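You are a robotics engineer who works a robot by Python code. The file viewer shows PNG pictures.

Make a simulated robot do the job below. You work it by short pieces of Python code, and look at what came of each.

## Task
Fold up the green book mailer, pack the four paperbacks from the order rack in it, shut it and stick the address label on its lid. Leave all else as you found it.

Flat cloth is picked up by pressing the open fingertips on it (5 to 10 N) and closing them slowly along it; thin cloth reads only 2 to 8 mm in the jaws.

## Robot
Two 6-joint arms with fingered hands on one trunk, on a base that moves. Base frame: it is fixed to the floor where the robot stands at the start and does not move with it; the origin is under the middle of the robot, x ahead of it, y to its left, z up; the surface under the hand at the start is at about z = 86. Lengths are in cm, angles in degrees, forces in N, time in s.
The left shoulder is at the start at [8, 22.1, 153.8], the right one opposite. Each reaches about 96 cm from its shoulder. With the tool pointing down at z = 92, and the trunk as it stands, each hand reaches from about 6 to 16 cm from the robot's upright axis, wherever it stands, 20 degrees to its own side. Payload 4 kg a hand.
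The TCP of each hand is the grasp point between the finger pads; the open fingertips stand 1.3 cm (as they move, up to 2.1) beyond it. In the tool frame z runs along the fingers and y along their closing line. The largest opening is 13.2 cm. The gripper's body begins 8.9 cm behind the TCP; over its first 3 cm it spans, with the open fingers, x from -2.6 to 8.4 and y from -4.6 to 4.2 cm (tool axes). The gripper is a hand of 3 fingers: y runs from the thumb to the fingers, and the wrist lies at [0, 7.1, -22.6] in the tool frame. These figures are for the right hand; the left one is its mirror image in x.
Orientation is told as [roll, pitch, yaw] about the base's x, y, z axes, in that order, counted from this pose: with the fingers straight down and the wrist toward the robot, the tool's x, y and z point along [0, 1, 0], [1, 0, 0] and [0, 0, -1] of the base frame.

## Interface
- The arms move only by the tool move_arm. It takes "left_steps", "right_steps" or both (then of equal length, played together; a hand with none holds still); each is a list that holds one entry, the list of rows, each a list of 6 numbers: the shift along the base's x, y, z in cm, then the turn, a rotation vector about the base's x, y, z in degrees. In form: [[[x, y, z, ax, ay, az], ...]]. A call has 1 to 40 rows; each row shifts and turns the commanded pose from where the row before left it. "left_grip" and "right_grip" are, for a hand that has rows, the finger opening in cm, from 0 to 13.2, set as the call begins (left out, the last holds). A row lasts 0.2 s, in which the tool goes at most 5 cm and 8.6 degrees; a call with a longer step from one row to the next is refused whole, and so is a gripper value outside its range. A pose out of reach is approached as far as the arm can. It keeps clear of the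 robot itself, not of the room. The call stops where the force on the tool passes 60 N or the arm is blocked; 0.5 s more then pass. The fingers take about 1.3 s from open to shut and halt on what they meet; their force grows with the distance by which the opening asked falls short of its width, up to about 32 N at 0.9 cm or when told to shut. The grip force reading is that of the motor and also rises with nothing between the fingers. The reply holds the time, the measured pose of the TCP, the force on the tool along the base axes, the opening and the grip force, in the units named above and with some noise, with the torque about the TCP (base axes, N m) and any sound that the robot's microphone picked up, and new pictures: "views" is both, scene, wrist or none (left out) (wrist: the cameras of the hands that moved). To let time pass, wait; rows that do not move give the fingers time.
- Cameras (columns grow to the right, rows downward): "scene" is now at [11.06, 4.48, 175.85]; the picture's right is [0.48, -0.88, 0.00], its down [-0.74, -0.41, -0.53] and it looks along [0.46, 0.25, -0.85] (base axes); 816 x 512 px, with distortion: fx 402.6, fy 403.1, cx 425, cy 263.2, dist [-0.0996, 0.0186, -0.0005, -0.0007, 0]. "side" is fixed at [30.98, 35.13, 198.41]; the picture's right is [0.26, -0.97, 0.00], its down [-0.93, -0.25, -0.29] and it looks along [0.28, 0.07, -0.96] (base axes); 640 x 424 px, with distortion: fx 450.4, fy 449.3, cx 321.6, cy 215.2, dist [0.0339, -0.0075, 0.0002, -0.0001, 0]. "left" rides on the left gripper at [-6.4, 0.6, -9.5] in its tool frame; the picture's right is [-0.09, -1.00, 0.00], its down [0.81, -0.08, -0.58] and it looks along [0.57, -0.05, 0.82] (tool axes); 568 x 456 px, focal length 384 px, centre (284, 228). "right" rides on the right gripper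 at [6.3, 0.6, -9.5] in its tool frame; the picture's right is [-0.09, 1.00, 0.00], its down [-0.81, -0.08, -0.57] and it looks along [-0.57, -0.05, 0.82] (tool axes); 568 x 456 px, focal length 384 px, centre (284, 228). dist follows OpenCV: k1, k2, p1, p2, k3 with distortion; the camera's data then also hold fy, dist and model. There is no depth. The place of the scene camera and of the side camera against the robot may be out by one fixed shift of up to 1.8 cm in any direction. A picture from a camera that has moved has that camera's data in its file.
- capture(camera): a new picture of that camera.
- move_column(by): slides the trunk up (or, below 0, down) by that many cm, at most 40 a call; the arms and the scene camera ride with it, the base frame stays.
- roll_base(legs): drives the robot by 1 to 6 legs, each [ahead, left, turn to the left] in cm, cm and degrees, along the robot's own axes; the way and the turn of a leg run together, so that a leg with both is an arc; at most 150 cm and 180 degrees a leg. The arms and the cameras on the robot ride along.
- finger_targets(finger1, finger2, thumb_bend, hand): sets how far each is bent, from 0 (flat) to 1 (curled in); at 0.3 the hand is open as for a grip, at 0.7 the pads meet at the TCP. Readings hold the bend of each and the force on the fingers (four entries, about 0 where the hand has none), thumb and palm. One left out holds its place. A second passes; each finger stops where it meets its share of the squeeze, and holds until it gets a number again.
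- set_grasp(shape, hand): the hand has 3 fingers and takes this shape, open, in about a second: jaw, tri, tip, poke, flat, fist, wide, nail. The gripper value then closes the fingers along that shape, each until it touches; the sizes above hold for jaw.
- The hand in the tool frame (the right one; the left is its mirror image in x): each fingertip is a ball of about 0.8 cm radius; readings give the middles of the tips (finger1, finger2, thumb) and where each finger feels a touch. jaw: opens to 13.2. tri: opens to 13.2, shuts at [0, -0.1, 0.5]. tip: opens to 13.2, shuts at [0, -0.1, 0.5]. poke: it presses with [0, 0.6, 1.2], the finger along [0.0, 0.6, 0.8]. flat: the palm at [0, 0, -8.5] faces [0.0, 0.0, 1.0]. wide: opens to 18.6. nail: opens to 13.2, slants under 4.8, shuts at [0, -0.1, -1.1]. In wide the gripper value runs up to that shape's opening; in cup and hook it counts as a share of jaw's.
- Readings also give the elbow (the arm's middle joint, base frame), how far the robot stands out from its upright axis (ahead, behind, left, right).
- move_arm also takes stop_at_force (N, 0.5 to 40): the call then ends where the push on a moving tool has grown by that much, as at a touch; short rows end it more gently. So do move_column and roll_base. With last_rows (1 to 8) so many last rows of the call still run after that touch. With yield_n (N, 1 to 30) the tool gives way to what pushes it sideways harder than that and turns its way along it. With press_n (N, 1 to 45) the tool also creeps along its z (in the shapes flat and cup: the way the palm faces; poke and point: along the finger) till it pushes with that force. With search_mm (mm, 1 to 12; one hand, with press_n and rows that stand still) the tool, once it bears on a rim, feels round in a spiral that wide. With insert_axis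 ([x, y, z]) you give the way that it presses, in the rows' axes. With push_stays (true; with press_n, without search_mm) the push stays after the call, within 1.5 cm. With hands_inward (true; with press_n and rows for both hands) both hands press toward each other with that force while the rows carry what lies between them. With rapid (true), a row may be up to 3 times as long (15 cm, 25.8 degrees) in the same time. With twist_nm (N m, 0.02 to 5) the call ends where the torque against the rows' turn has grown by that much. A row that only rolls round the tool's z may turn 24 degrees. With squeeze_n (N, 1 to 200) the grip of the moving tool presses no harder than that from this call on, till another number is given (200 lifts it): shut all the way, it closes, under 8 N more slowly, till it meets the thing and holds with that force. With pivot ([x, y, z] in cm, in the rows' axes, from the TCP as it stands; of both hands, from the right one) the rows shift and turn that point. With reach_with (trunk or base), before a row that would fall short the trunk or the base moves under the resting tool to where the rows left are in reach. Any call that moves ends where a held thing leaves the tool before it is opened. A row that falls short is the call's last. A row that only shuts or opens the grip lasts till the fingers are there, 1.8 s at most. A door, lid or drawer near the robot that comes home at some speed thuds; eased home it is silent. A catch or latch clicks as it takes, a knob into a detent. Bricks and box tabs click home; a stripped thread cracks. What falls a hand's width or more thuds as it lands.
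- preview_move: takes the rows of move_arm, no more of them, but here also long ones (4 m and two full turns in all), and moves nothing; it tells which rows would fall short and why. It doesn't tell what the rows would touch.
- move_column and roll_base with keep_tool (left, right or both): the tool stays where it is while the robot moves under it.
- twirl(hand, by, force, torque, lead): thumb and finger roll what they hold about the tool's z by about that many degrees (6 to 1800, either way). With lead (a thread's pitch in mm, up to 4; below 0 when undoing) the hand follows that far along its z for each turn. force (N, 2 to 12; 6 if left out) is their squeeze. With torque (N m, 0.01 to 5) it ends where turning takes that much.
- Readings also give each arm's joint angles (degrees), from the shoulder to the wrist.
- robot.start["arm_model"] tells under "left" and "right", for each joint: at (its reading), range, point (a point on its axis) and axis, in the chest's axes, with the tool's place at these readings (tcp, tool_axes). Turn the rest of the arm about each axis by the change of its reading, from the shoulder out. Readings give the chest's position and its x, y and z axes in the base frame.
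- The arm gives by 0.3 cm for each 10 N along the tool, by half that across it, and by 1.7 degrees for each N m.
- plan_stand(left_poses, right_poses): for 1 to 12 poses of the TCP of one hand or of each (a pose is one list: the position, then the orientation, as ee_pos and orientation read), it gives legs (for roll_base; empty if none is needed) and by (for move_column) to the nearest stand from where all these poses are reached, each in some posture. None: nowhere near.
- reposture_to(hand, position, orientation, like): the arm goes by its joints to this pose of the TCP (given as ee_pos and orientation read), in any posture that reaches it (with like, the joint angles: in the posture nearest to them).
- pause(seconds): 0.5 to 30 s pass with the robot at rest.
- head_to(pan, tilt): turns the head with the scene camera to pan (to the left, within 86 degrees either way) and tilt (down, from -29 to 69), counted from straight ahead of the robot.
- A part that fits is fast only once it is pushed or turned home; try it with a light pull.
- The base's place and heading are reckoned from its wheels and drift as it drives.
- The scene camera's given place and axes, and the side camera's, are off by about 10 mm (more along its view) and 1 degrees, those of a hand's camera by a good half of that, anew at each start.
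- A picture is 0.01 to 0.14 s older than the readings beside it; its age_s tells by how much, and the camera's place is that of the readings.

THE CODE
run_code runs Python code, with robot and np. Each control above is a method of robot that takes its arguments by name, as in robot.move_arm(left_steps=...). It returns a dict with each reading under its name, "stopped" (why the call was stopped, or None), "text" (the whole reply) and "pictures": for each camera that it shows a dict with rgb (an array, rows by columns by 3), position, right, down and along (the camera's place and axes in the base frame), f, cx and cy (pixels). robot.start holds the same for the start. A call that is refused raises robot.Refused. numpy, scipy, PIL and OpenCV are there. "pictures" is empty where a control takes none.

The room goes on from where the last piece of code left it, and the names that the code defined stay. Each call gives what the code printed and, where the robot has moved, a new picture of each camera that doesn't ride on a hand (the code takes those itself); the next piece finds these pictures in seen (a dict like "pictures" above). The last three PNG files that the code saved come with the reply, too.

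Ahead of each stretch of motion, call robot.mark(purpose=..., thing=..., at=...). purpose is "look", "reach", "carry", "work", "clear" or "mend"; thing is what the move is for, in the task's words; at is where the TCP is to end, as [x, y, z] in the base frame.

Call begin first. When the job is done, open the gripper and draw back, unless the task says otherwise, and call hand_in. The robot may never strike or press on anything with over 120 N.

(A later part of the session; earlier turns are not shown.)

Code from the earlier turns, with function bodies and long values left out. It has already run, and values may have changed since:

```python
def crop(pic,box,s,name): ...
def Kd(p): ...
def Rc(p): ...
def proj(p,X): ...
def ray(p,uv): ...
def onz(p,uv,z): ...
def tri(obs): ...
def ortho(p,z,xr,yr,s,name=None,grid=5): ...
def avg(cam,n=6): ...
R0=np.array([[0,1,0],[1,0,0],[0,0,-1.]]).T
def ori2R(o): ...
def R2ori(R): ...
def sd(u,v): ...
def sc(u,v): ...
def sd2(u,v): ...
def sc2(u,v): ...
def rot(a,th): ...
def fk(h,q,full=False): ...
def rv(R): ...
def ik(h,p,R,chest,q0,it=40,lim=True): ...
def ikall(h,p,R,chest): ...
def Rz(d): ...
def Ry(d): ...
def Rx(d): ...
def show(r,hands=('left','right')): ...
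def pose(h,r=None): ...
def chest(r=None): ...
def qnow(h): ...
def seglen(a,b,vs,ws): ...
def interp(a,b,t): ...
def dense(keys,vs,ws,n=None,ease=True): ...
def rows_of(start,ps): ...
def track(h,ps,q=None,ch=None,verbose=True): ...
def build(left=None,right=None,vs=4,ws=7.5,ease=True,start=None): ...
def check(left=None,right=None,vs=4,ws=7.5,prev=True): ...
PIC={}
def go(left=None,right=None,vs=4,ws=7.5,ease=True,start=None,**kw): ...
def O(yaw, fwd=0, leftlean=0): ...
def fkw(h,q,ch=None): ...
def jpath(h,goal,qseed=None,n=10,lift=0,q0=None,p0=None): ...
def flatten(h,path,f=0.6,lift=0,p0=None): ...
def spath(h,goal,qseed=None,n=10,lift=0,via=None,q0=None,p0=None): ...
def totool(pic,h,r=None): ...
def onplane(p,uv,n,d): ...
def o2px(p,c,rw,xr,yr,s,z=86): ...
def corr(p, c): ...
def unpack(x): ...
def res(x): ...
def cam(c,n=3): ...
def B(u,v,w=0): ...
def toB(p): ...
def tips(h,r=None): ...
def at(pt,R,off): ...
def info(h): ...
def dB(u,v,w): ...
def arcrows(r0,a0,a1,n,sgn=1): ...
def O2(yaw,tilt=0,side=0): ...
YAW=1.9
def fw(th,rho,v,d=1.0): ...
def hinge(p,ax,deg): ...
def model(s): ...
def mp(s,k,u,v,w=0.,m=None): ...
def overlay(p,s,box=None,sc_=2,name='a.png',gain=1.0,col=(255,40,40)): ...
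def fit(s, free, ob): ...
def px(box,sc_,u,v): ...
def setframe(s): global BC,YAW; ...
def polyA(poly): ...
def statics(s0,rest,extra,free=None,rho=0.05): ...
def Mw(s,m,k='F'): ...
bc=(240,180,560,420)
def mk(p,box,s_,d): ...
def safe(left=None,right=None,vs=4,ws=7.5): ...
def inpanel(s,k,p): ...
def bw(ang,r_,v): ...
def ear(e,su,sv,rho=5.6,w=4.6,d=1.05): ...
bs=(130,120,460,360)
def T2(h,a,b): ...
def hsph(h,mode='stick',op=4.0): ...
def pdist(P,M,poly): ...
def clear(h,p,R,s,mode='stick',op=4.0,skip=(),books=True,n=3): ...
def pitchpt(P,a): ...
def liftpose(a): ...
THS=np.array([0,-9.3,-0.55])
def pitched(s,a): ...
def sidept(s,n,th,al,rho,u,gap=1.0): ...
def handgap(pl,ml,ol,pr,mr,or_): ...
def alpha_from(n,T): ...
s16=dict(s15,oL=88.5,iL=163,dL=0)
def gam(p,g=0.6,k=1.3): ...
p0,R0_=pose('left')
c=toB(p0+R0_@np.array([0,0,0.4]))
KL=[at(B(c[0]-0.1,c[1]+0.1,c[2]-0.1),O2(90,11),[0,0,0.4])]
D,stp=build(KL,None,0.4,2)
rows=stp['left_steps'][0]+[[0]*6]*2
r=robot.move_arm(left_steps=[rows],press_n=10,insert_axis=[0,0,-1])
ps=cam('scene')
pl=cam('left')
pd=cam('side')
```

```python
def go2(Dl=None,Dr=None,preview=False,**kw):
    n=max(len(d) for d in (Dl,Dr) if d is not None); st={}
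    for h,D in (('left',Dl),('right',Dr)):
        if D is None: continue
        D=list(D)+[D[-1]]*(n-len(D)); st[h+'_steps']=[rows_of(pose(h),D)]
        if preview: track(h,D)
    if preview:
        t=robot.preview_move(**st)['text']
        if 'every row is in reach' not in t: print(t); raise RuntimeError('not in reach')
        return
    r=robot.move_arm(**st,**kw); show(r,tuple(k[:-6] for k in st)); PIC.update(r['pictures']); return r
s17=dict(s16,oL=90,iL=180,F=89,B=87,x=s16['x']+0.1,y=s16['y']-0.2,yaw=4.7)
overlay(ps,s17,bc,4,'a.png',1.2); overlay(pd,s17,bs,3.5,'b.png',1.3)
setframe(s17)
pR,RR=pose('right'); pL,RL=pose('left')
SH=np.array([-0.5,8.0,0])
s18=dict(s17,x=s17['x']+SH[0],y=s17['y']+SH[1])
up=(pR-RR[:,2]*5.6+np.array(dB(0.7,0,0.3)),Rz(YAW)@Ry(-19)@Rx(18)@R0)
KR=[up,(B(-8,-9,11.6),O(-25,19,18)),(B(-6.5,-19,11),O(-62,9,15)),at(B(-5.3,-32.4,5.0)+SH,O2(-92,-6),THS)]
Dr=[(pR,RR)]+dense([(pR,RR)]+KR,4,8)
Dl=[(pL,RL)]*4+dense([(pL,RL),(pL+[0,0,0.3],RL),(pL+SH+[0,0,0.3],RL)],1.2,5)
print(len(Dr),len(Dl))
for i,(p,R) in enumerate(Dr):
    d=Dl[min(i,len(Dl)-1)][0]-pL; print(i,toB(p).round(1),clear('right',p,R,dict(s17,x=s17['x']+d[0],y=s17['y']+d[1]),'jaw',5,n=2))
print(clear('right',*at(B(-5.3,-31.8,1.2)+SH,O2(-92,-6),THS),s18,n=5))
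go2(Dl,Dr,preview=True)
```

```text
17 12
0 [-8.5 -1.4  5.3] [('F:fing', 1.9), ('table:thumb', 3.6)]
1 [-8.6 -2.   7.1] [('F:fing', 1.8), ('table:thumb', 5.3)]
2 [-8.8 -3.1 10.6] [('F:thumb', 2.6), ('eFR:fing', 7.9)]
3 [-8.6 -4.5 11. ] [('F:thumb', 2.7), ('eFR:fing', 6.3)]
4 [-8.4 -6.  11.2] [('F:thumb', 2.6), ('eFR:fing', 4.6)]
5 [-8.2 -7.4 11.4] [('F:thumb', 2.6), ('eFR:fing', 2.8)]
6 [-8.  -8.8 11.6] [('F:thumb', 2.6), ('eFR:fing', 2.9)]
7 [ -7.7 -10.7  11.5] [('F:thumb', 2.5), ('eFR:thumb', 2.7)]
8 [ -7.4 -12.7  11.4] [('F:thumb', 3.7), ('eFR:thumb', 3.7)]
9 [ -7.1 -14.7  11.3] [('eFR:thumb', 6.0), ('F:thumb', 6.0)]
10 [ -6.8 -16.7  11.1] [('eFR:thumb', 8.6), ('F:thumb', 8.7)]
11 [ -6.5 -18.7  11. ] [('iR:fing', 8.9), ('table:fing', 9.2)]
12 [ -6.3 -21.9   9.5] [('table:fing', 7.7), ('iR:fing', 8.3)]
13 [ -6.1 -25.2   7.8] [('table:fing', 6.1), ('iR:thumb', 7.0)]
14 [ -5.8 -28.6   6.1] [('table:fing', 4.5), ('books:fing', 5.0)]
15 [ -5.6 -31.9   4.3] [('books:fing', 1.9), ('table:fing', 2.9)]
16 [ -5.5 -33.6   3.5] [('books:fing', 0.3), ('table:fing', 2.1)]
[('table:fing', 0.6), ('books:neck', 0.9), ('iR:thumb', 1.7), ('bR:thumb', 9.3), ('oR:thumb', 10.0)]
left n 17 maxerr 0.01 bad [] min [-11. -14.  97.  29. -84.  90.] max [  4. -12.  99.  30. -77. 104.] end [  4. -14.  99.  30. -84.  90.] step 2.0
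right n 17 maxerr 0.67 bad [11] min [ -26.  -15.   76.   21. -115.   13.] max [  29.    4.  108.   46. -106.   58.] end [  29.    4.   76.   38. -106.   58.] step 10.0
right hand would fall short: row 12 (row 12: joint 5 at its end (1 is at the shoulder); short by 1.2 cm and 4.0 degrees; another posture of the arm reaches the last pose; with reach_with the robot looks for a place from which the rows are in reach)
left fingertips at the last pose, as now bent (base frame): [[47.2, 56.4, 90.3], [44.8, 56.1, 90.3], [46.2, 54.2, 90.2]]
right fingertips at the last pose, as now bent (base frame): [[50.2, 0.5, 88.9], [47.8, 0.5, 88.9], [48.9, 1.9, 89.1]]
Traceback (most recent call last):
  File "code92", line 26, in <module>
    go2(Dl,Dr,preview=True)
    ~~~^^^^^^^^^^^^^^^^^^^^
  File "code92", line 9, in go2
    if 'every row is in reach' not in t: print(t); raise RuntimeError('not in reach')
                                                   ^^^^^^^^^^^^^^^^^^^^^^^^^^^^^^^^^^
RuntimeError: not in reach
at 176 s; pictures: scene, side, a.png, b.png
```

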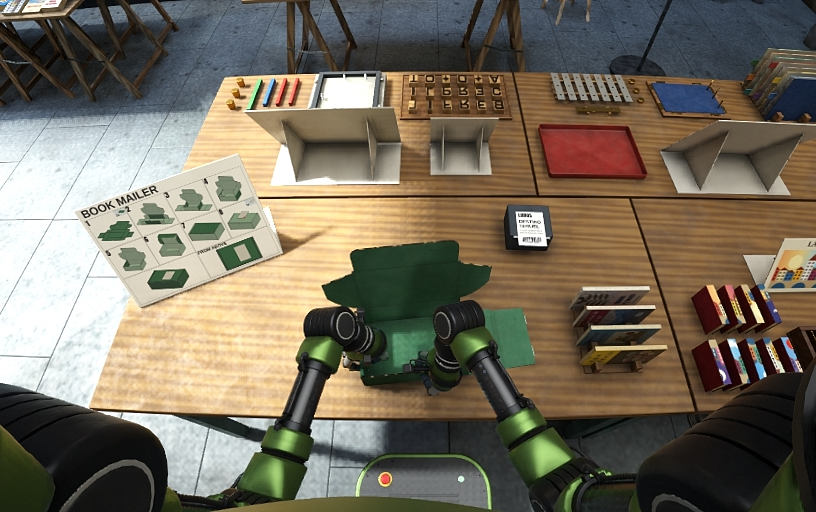

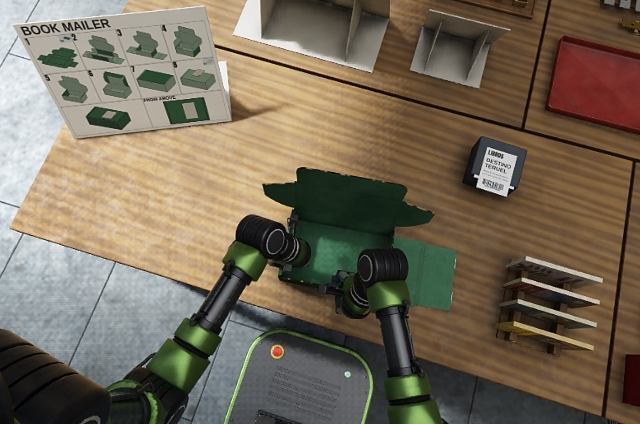

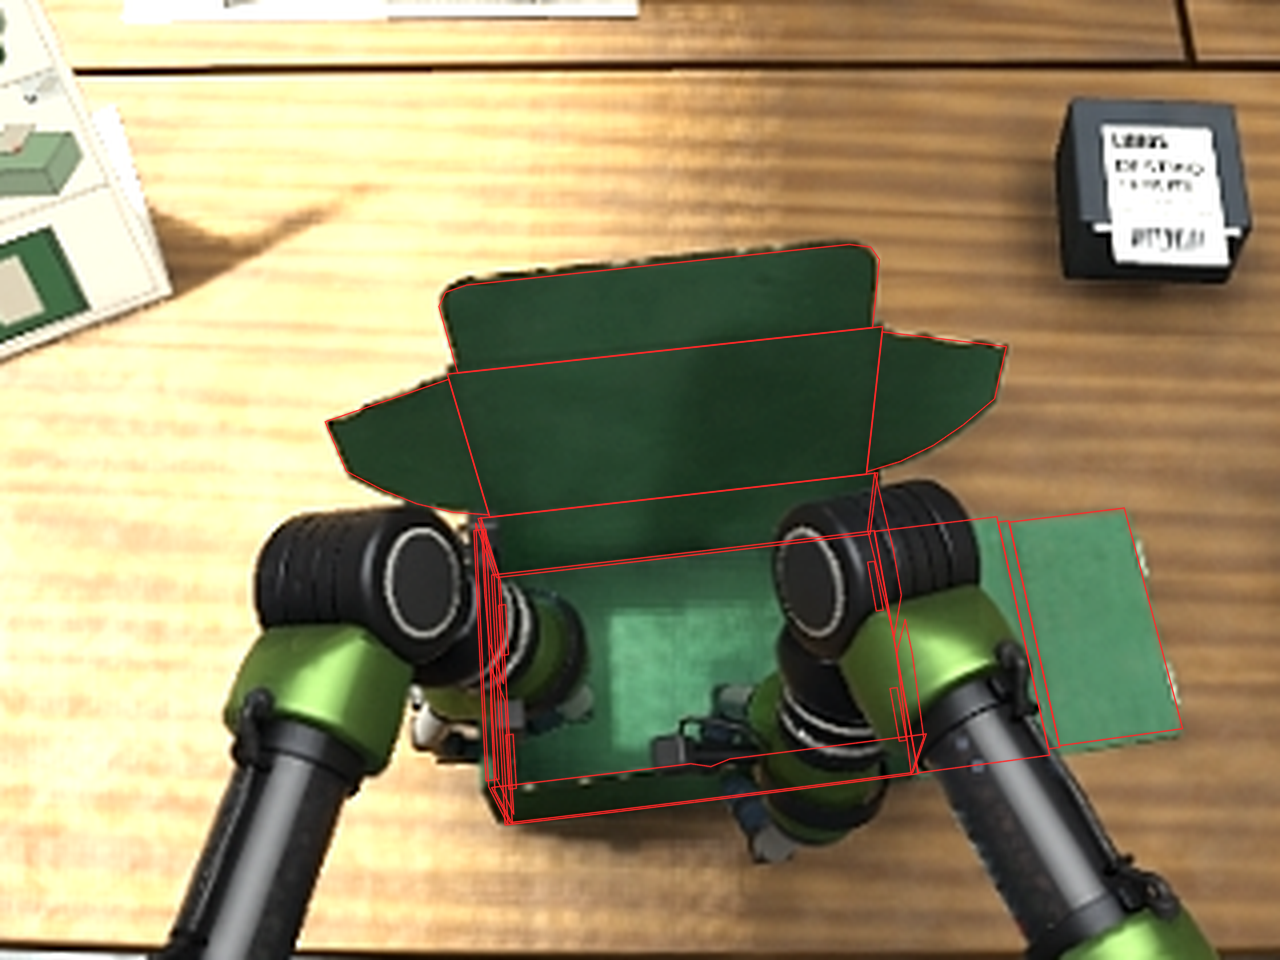

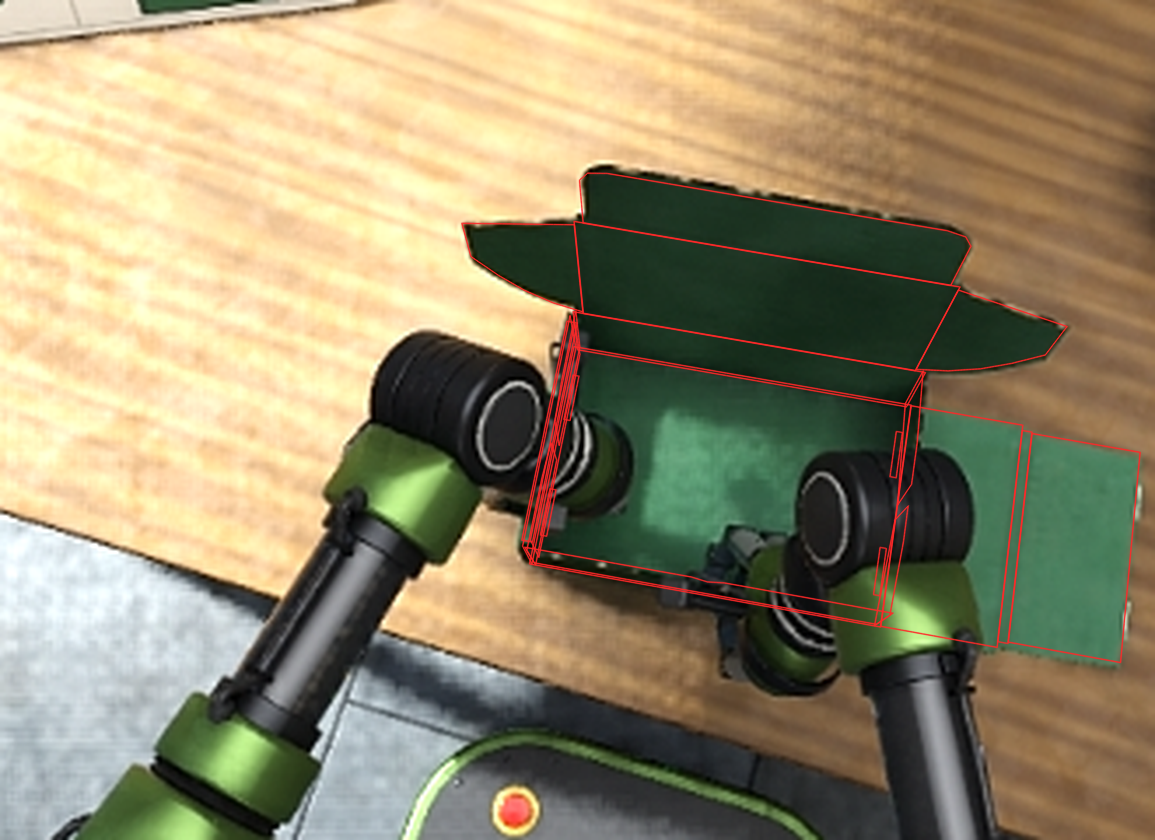

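```python
SH=np.array([-0.6,11.5,0])
s18=dict(s17,x=s17['x']+SH[0],y=s17['y']+SH[1])
KR=[up,(B(-7.8,-9,11.2),O(-27,20,18)),(B(-6.0,-17,9.8),O(-62,12,14)),at(B(-5.3,-32.4,5.0)+SH,O2(-92,-6),THS)]
Dr=[(pR,RR)]+dense([(pR,RR)]+KR,4,8)
Dl=[(pL,RL)]*4+dense([(pL,RL),(pL+[0,0,0.3],RL),(pL+SH+[0,0,0.3],RL)],1.2,5)
print(len(Dr),len(Dl))
cl=[]
for i,(p,R) in enumerate(Dr):
    d=Dl[min(i,len(Dl)-1)][0]-pL; cl.append(clear('right',p,R,dict(s17,x=s17['x']+d[0],y=s17['y']+d[1]),'jaw',5,n=1)[0])
print(cl)
assert min(c[1] for c in cl)>1.5
go2(Dl,Dr,preview=True)
robot.mark(purpose='reach',thing='right side wall of the mailer',at=KR[-1][0].round(1).tolist())
r=go2(Dl,Dr,right_grip=5.0); info('left'); info('right')
if r['stopped'] is None:
    r=robot.finger_targets(finger1=0.92,finger2=0.92,thumb_bend=0.12,hand='right'); show(r,('left','right')); print(r['right_fingertips'])
bc=(190,190,550,430)
ps=cam('scene'); pd=cam('side'); bs=(110,110,450,350)
overlay(ps,s18,bc,3.6,'a.png',1.2); overlay(pd,s18,bs,3.5,'b.png',1.3)
```

```text
16 15
[('F:fing', 1.9), ('F:fing', 1.8), ('F:thumb', 2.7), ('F:thumb', 2.6), ('F:thumb', 2.4), ('F:thumb', 2.3), ('F:thumb', 2.2), ('F:thumb', 1.8), ('F:thumb', 2.7), ('eFR:thumb', 5.0), ('eFR:thumb', 7.6), ('iR:fing', 7.0), ('table:fing', 5.7), ('table:fing', 4.2), ('table:fing', 2.8), ('table:fing', 2.1)]
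left n 16 maxerr 0.01 bad [] min [-11. -13.  97.  29. -88.  84.] max [ 11. -12.  99.  30. -77. 104.] end [ 11. -13.  99.  29. -88.  84.] step 2.0
right n 16 maxerr 0.00 bad [] min [ -26.  -15.   79.   21. -110.   13.] max [  25.    1.  107.   45. -104.   62.] end [  25.    1.   79.   40. -104.   62.] step 10.0
t 180.5 stopped: None | base [8.76, 35.29, -1.8] chest [8.87, 35.17, 158.18]
  left [46.19, 58.5, 90.72] [0.2, -10.6, 95.1] F [0.1, -2.1, 2.7] T [-0.17, -0.03, -0.06] w 0.75 gf 29.9 ff [14.6, 15.4, 0.0, 0.0, 31.2, 0.0] q [11.0, -13.7, 0.0, 99.0, 29.3, -87.7, 84.5]
  right [48.89, 4.53, 89.49] [0.1, 5.8, -87.2] F [-0.2, 0.3, -0.1] T [0.01, -0.01, 0.01] w 4.94 gf 0.2 ff [0.0, 0.1, 0.0, 0.0, 0.0, 0.1] q [25.6, 1.3, 0.0, 78.8, 39.4, -103.9, 60.7]
  > left joints allow a turn about the tool's z of: [50.0, -70.0]
  > right joints allow a turn about the tool's z of: [100.0, -30.0]
  tips(B) [[-2.34, 24.4, 4.17], [-4.72, 24.51, 4.17], [-3.55, 22.44, 3.83]] touch [[-1.1, 0.19, 0.29], [1.19, 0.28, 0.37], [0.02, -0.73, 0.37]]
  tips(B) [[-4.2, -33.59, 2.36], [-6.52, -33.52, 2.31], [-5.09, -26.91, 3.19]] touch None
t 182.8 stopped: None | base [8.76, 35.29, -1.8] chest [8.87, 35.16, 158.18]
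  left [46.19, 58.52, 90.72] [0.2, -10.6, 95.1] F [1.1, -0.4, 3.7] T [-0.18, 0.0, -0.03] w 0.76 gf 30.6 ff [15.3, 16.2, 0.1, 0.0, 32.7, 0.0] q [11.0, -13.7, 0.0, 99.0, 29.3, -87.7, 84.6]
  right [48.86, 4.56, 89.35] [0.0, 5.9, -87.1] F [1.2, -0.4, -0.4] T [0.01, 0.03, 0.0] w 6.32 gf 0.0 ff [0.0, 0.0, 0.0, 0.0, 0.0, 0.1] q [25.5, 1.4, 0.0, 78.7, 39.6, -103.9, 60.8]
[[1.19, -1.98, -2.82], [-1.18, -2.01, -2.92], [0.02, -9.28, -0.57]]
at 183 s; pictures: scene, side, a.png, b.png
```

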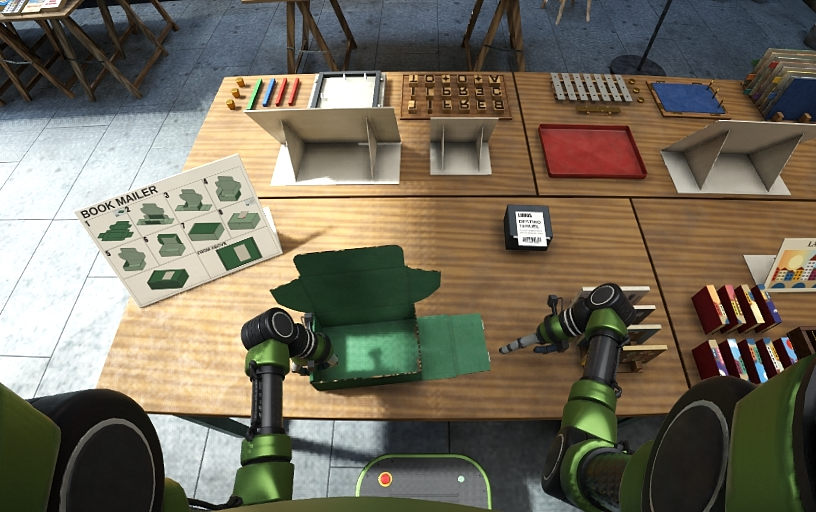

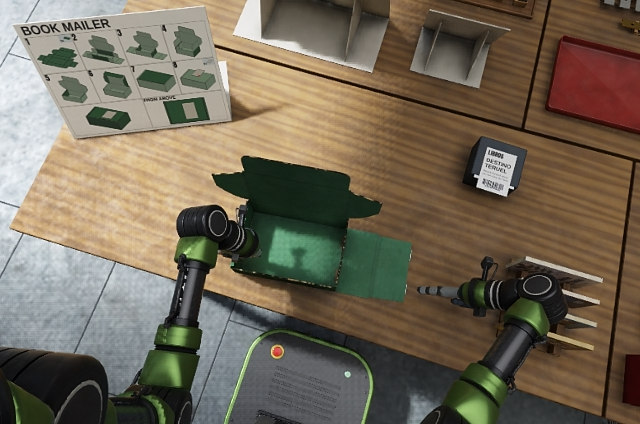

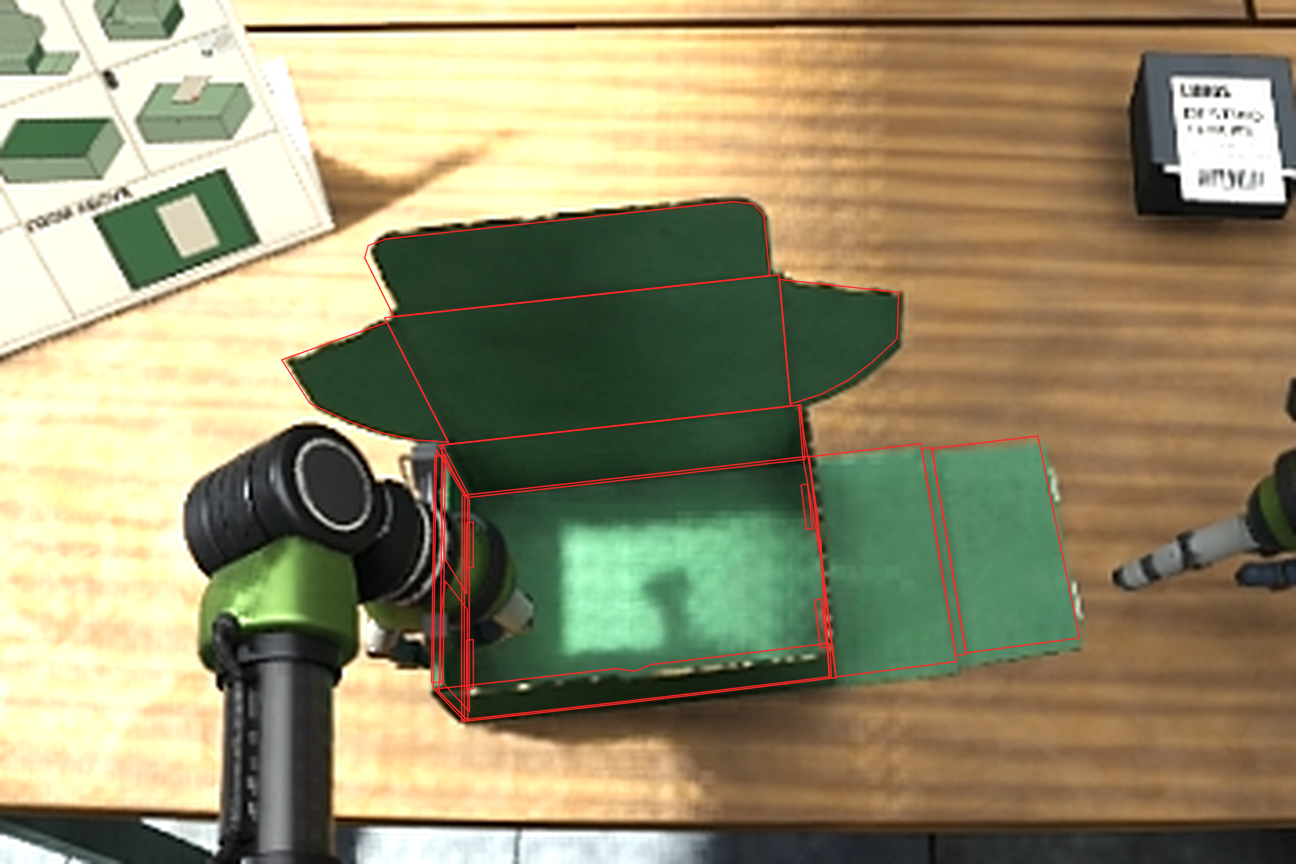

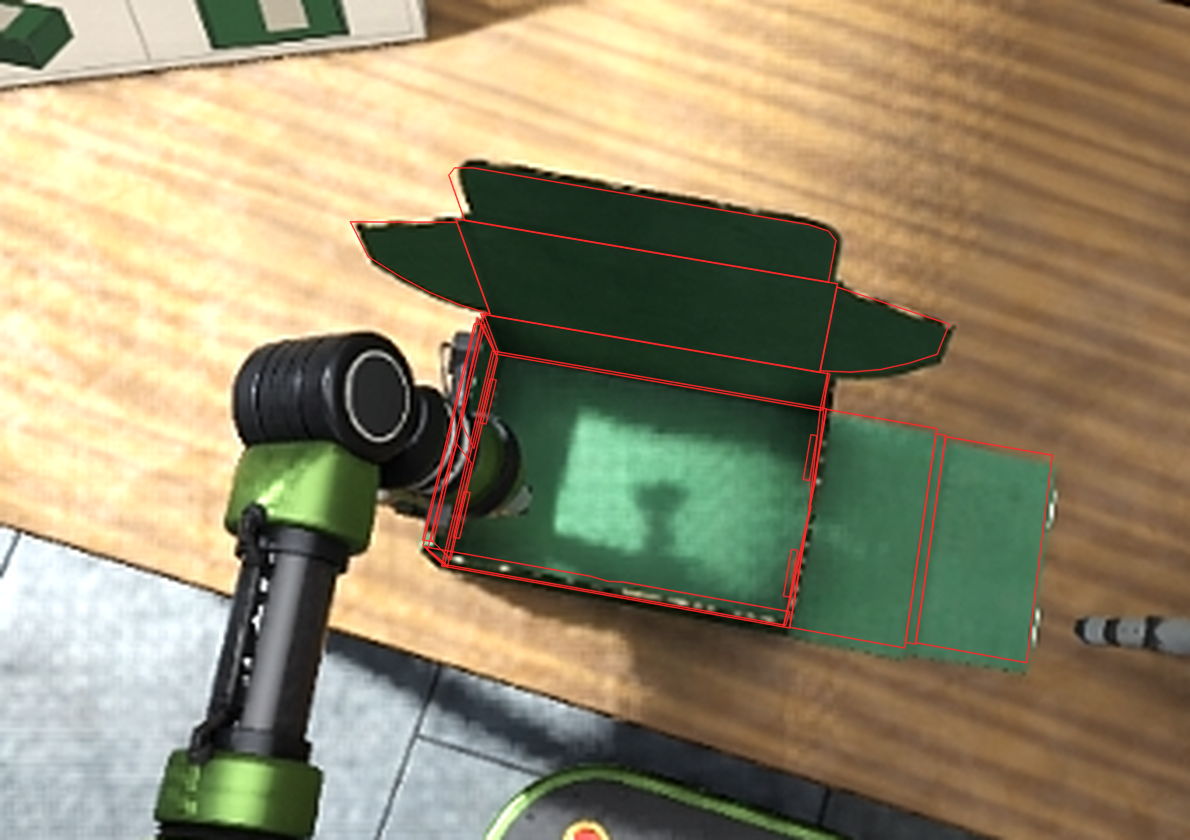

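```python
s18=dict(s18,yaw=3.9,x=s18['x']-0.15,y=s18['y']-0.1,F=88); setframe(s18)
PL0=pose('left')
def pitchpose(P,a):
    Rw=Rz(YAW)@Ry(a)@Rz(-YAW); return (pitchpt(P[0],a)+[0,0,0.1*min(1,a/4)],Rw@P[1])
KL=[pitchpose(PL0,a) for a in (4,8,12,17)]
KR=[at(B(-5.1,-31.8,1.25),O2(-92,-6),THS)]
print(clear('right',*KR[0],pitched(s18,17),n=4))
safe(left=KL,right=KR,vs=1.2,ws=3.5)
robot.mark(purpose='work',thing='mailer, tipped up to get under the right side wall',at=KL[-1][0].round(1).tolist())
r=go(left=KL,right=KR,vs=1.2,ws=3.5); info('left'); info('right')
ps=cam('scene'); pd=cam('side'); s19=pitched(dict(s18,B=87,lid=-3),17)
overlay(ps,s19,bc,3.6,'a.png',1.2); overlay(pd,s19,bs,3.5,'b.png',1.3)
```

```text
[('table:fing', 0.6), ('iR:thumb', 2.3), ('books:neck', 3.7), ('bR:thumb', 9.5)]
left n 6 maxerr 0.00 bad [] min [  10.  -12.   90.   29. -106.   86.] max [ 11.  -0.  98.  30. -90.  96.] end [  10.   -0.   90.   30. -106.   96.] step 4.0
right n 6 maxerr 0.01 bad [] min [  25.    2.   72.   39. -103.   58.] max [ 25.   2.  78.  39. -98.  61.] end [ 25.   2.  72.  39. -98.  58.] step 1.0
t 185.0 stopped: None | base [8.76, 35.29, -1.8] chest [8.98, 35.2, 158.23]
  left [48.1, 58.91, 94.05] [17.1, -10.6, 91.8] F [-0.1, -0.5, -0.2] T [-0.16, -0.08, 0.02] w 0.71 gf 29.7 ff [14.8, 15.5, 0.1, 0.0, 30.3, 0.0] q [10.0, -1.3, 0.0, 91.0, 29.3, -105.6, 95.7]
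  right [48.27, 5.71, 86.11] [-0.1, 5.9, -88.1] F [0.0, 0.7, -0.6] T [-0.03, -0.01, 0.0] w 6.32 gf 0.1 ff [0.0, 0.0, 0.0, 0.0, 0.0, 0.0] q [24.8, 1.5, 0.0, 72.8, 39.5, -98.5, 58.4]
  > left joints allow a turn about the tool's z of: [10.0, -70.0]
  > right joints allow a turn about the tool's z of: [100.0, -240.0]
  tips(B) [[-0.95, 13.13, 7.08], [-3.22, 13.24, 7.86], [-2.05, 11.2, 7.15]] touch [[-1.17, 0.09, 0.3], [1.16, 0.21, 0.28], [0.06, -0.82, 0.51]]
  tips(B) [[-4.14, -38.97, 2.82], [-6.51, -38.87, 2.92], [-5.05, -31.44, 1.33]] touch None
at 185 s; pictures: scene, side, a.png, b.png
```

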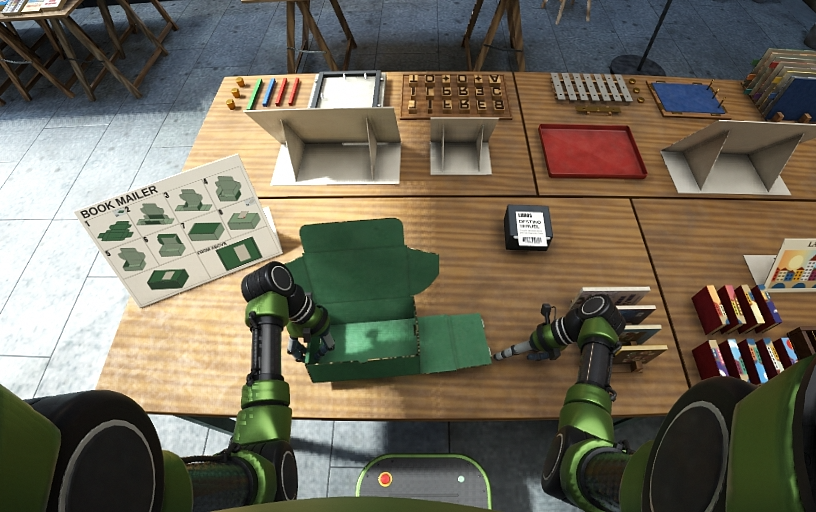

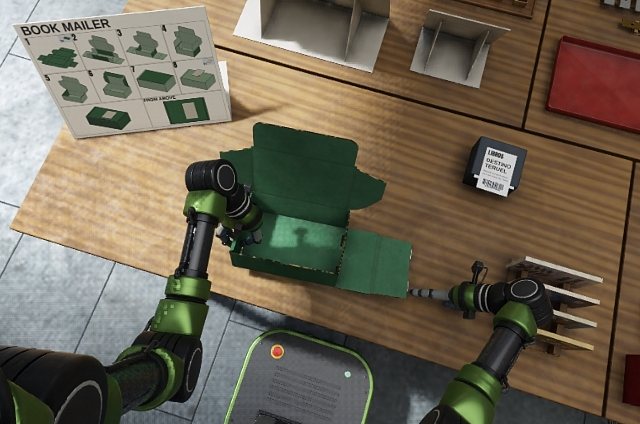

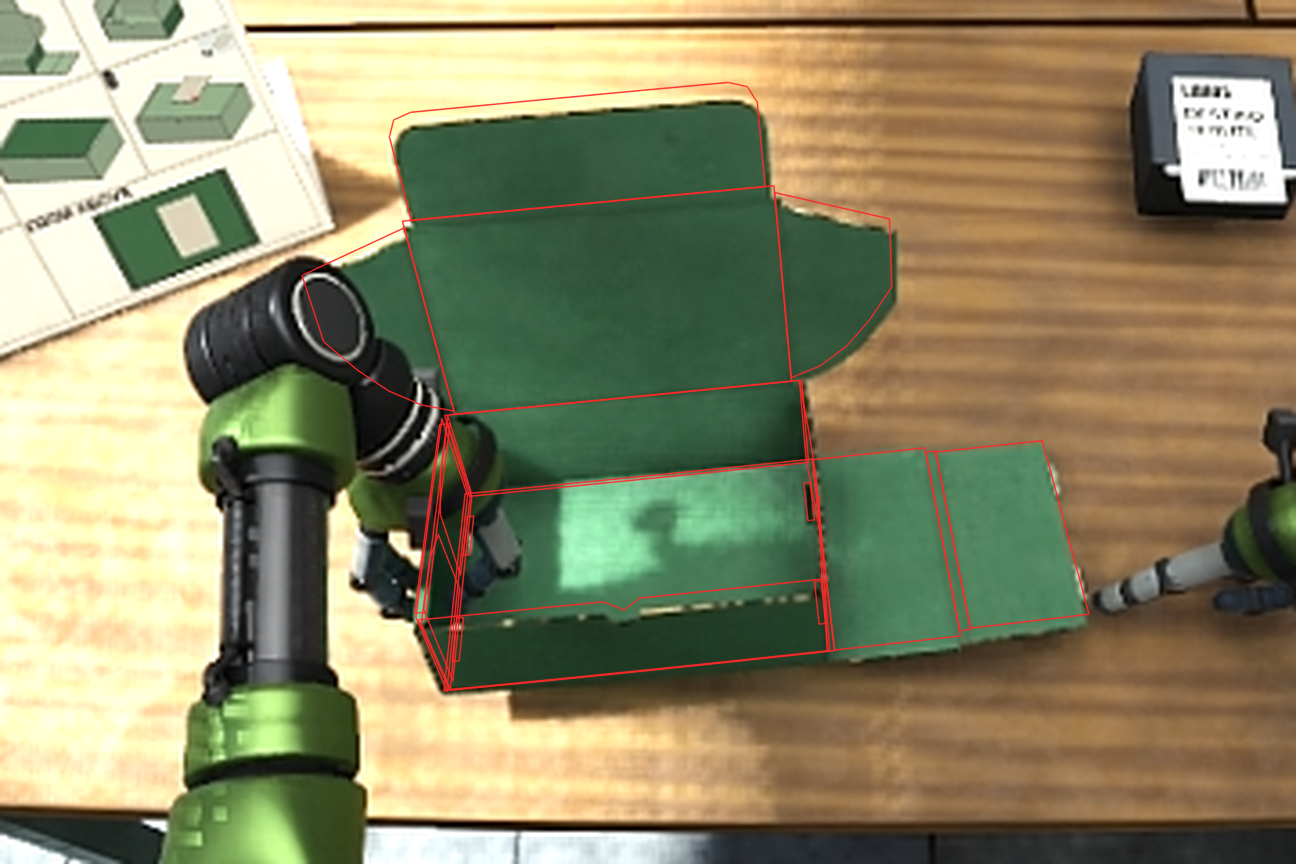

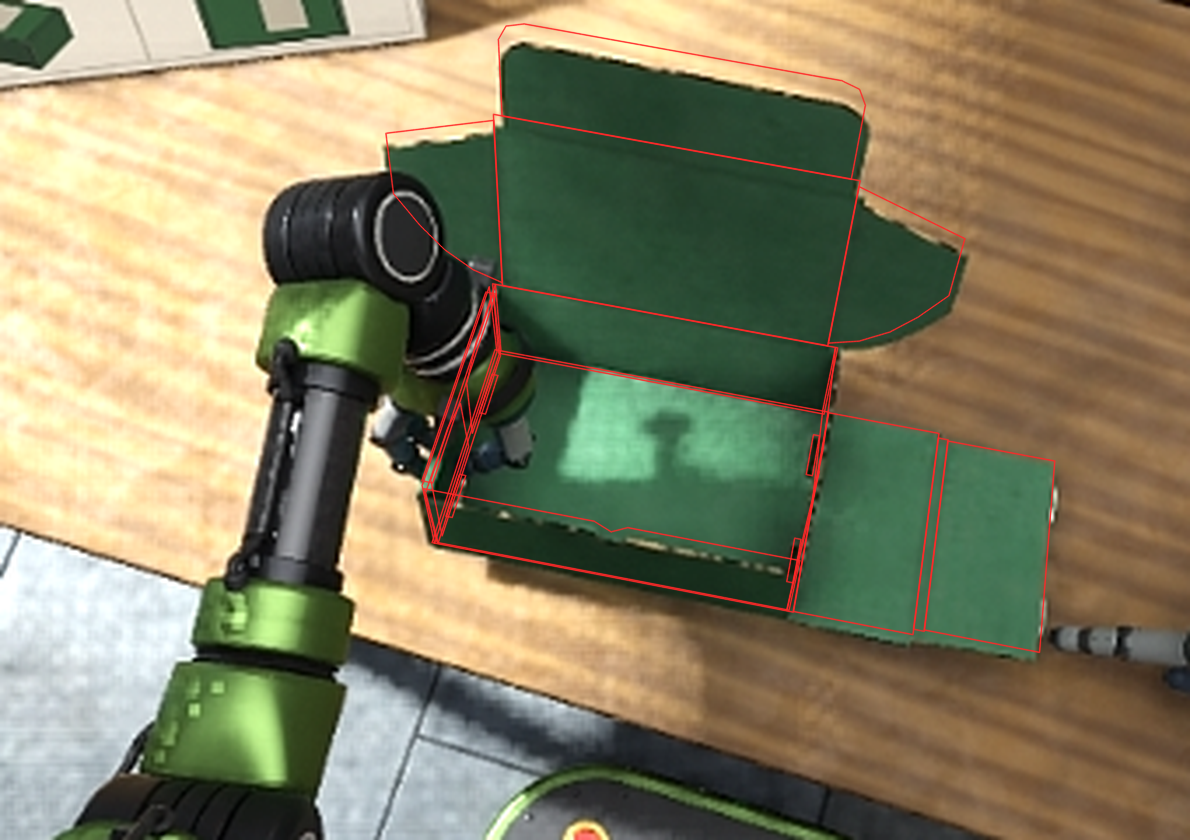

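```python
KR=[at(B(-5.2,-29.3,1.15),O2(-92,-6),THS),at(B(-5.1,-27.9,1.9),O2(-92,-9),THS)]
safe(right=KR,vs=1.3,ws=4)
robot.mark(purpose='reach',thing='right side wall of the mailer',at=KR[-1][0].round(1).tolist())
r=go(right=KR,vs=1.3,ws=4); info('right')
tc=r['right_touch'][2] if r.get('right_touch') else None
KR=[at(B(-4.9,-25.7,3.6),O2(-92,-15),THS)]
KL=[pitchpose(PL0,a) for a in (12,8,4,0)]
if r['stopped'] is None and (tc is None or tc[2]<-1.5):
    safe(left=KL,right=KR,vs=1.1,ws=3.5)
    robot.mark(purpose='work',thing='right side wall of the mailer',at=KR[-1][0].round(1).tolist())
    r=go(left=KL,right=KR,vs=1.1,ws=3.5); info('left'); info('right')
ps=cam('scene'); pd=cam('side')
s20=dict(s18,oR=19,iR=11)
overlay(ps,s20,bc,3.6,'a.png',1.2); overlay(pd,s20,bs,3.5,'b.png',1.3)
```

```text
right n 4 maxerr 0.02 bad [] min [ 21.  -0.  73.  40. -97.  59.] max [ 23.   1.  74.  43. -96.  61.] end [ 21.  -0.  74.  43. -97.  61.] step 2.0
t 186.4 stopped: None | base [8.76, 35.29, -1.8] chest [8.98, 35.22, 158.23]
  right [48.16, 9.1, 86.06] [-0.1, 9.2, -88.1] F [0.6, 0.1, 0.7] T [-0.02, 0.02, 0.0] w 6.39 gf 0.5 ff [0.0, 0.0, 0.0, 0.0, 0.5, 0.1] q [21.5, 0.1, 0.0, 73.3, 43.4, -97.4, 60.5]
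  > right joints allow a turn about the tool's z of: [100.0, -250.0]
  tips(B) [[-4.03, -35.76, 2.86], [-6.39, -35.66, 2.97], [-4.98, -28.07, 1.93]] touch [None, None, [0.27, -8.49, -3.53]]
left n 6 maxerr 0.01 bad [] min [  10.  -13.   91.   29. -104.   84.] max [ 11.  -2.  98.  29. -88.  94.] end [ 11. -13.  98.  29. -88.  84.] step 4.0
right n 6 maxerr 0.01 bad [] min [ 20.   0.  72.  44. -99.  61.] max [ 21.   0.  73.  49. -97.  62.] end [ 20.   0.  72.  49. -99.  62.] step 1.0
t 188.1 stopped: None | base [8.76, 35.29, -1.8] chest [8.91, 35.23, 158.19]
  left [46.03, 58.44, 90.8] [0.5, -10.4, 95.4] F [-0.3, 1.7, 4.1] T [-0.2, 0.0, 0.06] w 0.71 gf 29.3 ff [16.2, 16.4, 0.0, 0.0, 31.8, 0.0] q [10.8, -13.5, 0.0, 98.8, 29.6, -87.9, 85.2]
  right [47.83, 11.74, 87.04] [0.0, 14.7, -88.0] F [-1.0, -0.5, -1.7] T [-0.04, -0.05, 0.04] w 6.54 gf 0.5 ff [0.0, 0.0, 0.1, 0.0, 0.8, 0.1] q [20.7, -0.4, 0.0, 73.5, 48.7, -99.1, 61.4]
  > left joints allow a turn about the tool's z of: [50.0, -70.0]
  > right joints allow a turn about the tool's z of: [100.0, -40.0]
  tips(B) [[-2.9, 12.81, 4.14], [-5.27, 12.83, 4.31], [-3.96, 10.87, 3.9]] touch [[-1.1, 0.16, 0.3], [1.23, 0.18, 0.26], [0.06, -0.83, 0.45]]
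  tips(B) [[-4.19, -33.4, 3.97], [-6.56, -33.32, 4.07], [-5.04, -25.4, 4.16]] touch [None, None, [0.11, -8.19, -5.07]]
at 188 s; pictures: scene, side, a.png, b.png
```

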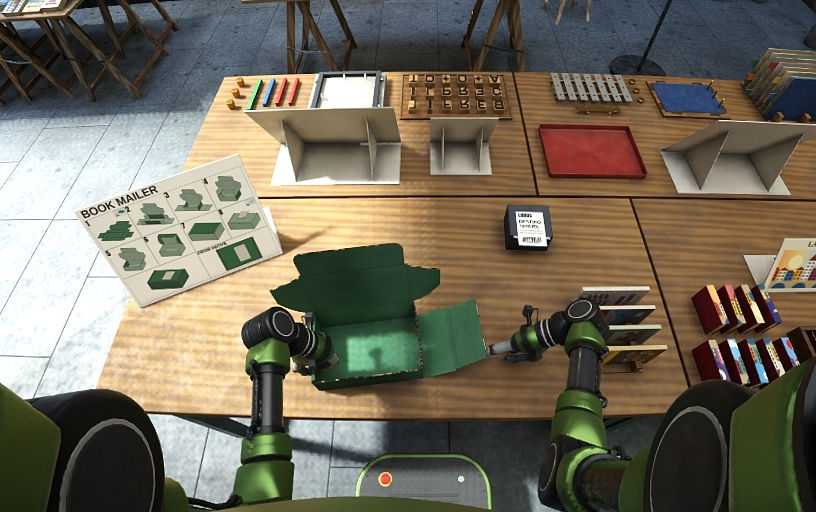

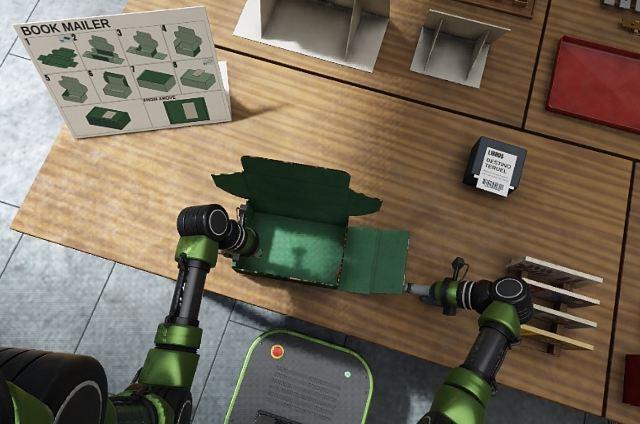

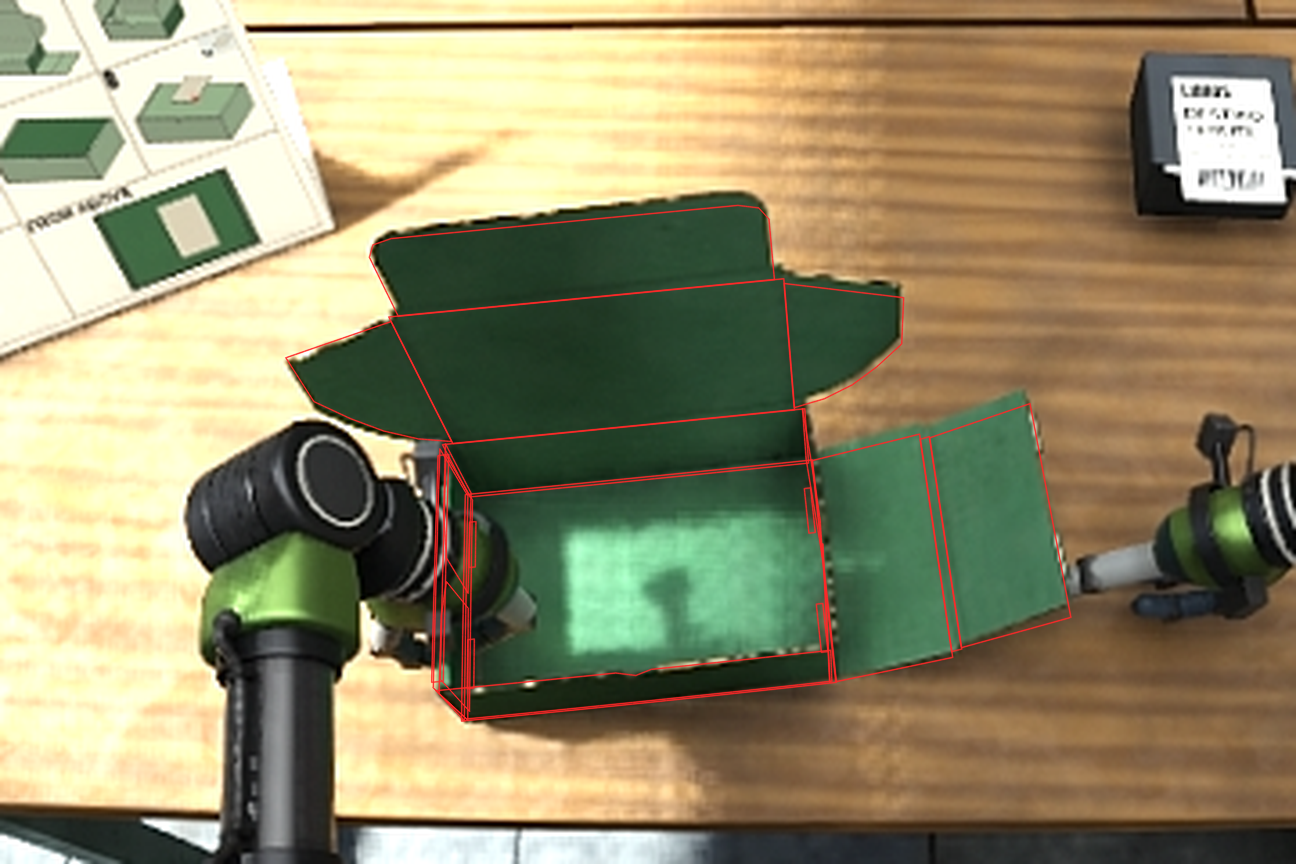

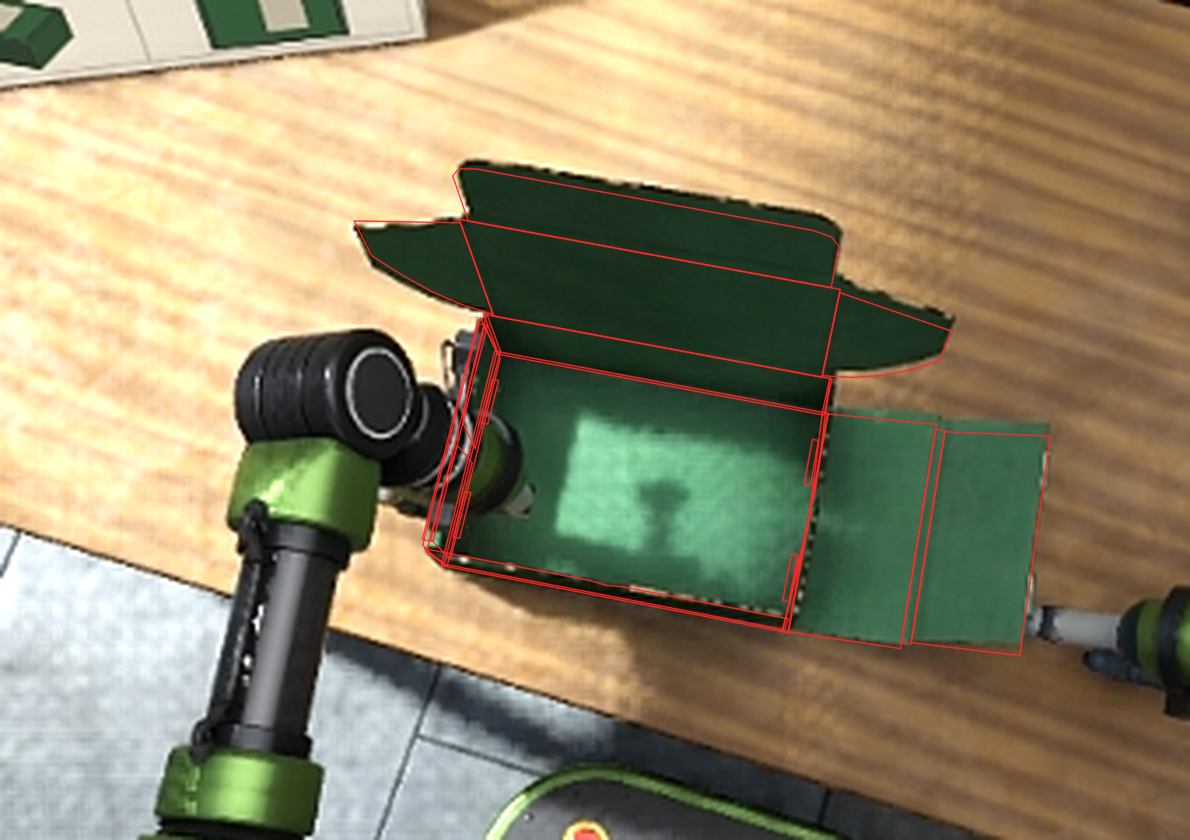

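```python
robot.mark(purpose='work',thing='mailer, held down by its left wall',at=(pose('left')[0]+dB(0,-0.2,-0.3)).round(1).tolist())
rows=[[0]*6]*3+[dB(0,-0.12,0)+[0,0,0]]*2+[[0]*6]
r=robot.move_arm(left_steps=[rows],press_n=20,insert_axis=[0,0,-1],push_stays=True); show(r,('left','right')); info('left')
ps=cam('scene'); pd=cam('side')
s20=dict(s20,yaw=4.6,x=s20['x']+0.2,oR=21,iR=12)
overlay(ps,s20,bc,3.6,'a.png',1.2); overlay(pd,s20,bs,3.5,'b.png',1.3)
```

```text
t 189.5 stopped: None | base [8.76, 35.29, -1.8] chest [8.72, 35.13, 158.21]
  left [46.28, 58.31, 90.58] [0.3, -10.6, 95.3] F [-2.6, 2.4, 16.9] T [-0.02, 0.05, 0.01] w 0.9 gf 30.4 ff [16.9, 16.7, 0.0, 0.0, 31.5, 0.1] q [10.3, -13.4, 0.0, 98.4, 29.3, -87.2, 85.4]
  right [47.85, 11.74, 86.9] [0.1, 14.8, -88.1] F [0.2, -1.7, -1.2] T [0.07, 0.03, -0.01] w 6.54 gf 0.3 ff [0.0, 0.0, 0.0, 0.1, 0.9, 0.0] q [20.7, -0.3, 0.0, 73.3, 48.7, -99.1, 61.4]
  > left joints allow a turn about the tool's z of: [50.0, -70.0]
  tips(B) [[-2.59, 12.85, 4.0], [-5.0, 13.02, 4.07], [-3.73, 11.0, 3.91]] touch [[-1.05, 0.36, 0.36], [1.23, 0.49, 0.39], [0.12, -0.59, 0.27]]
at 190 s; pictures: scene, side, a.png, b.png
```

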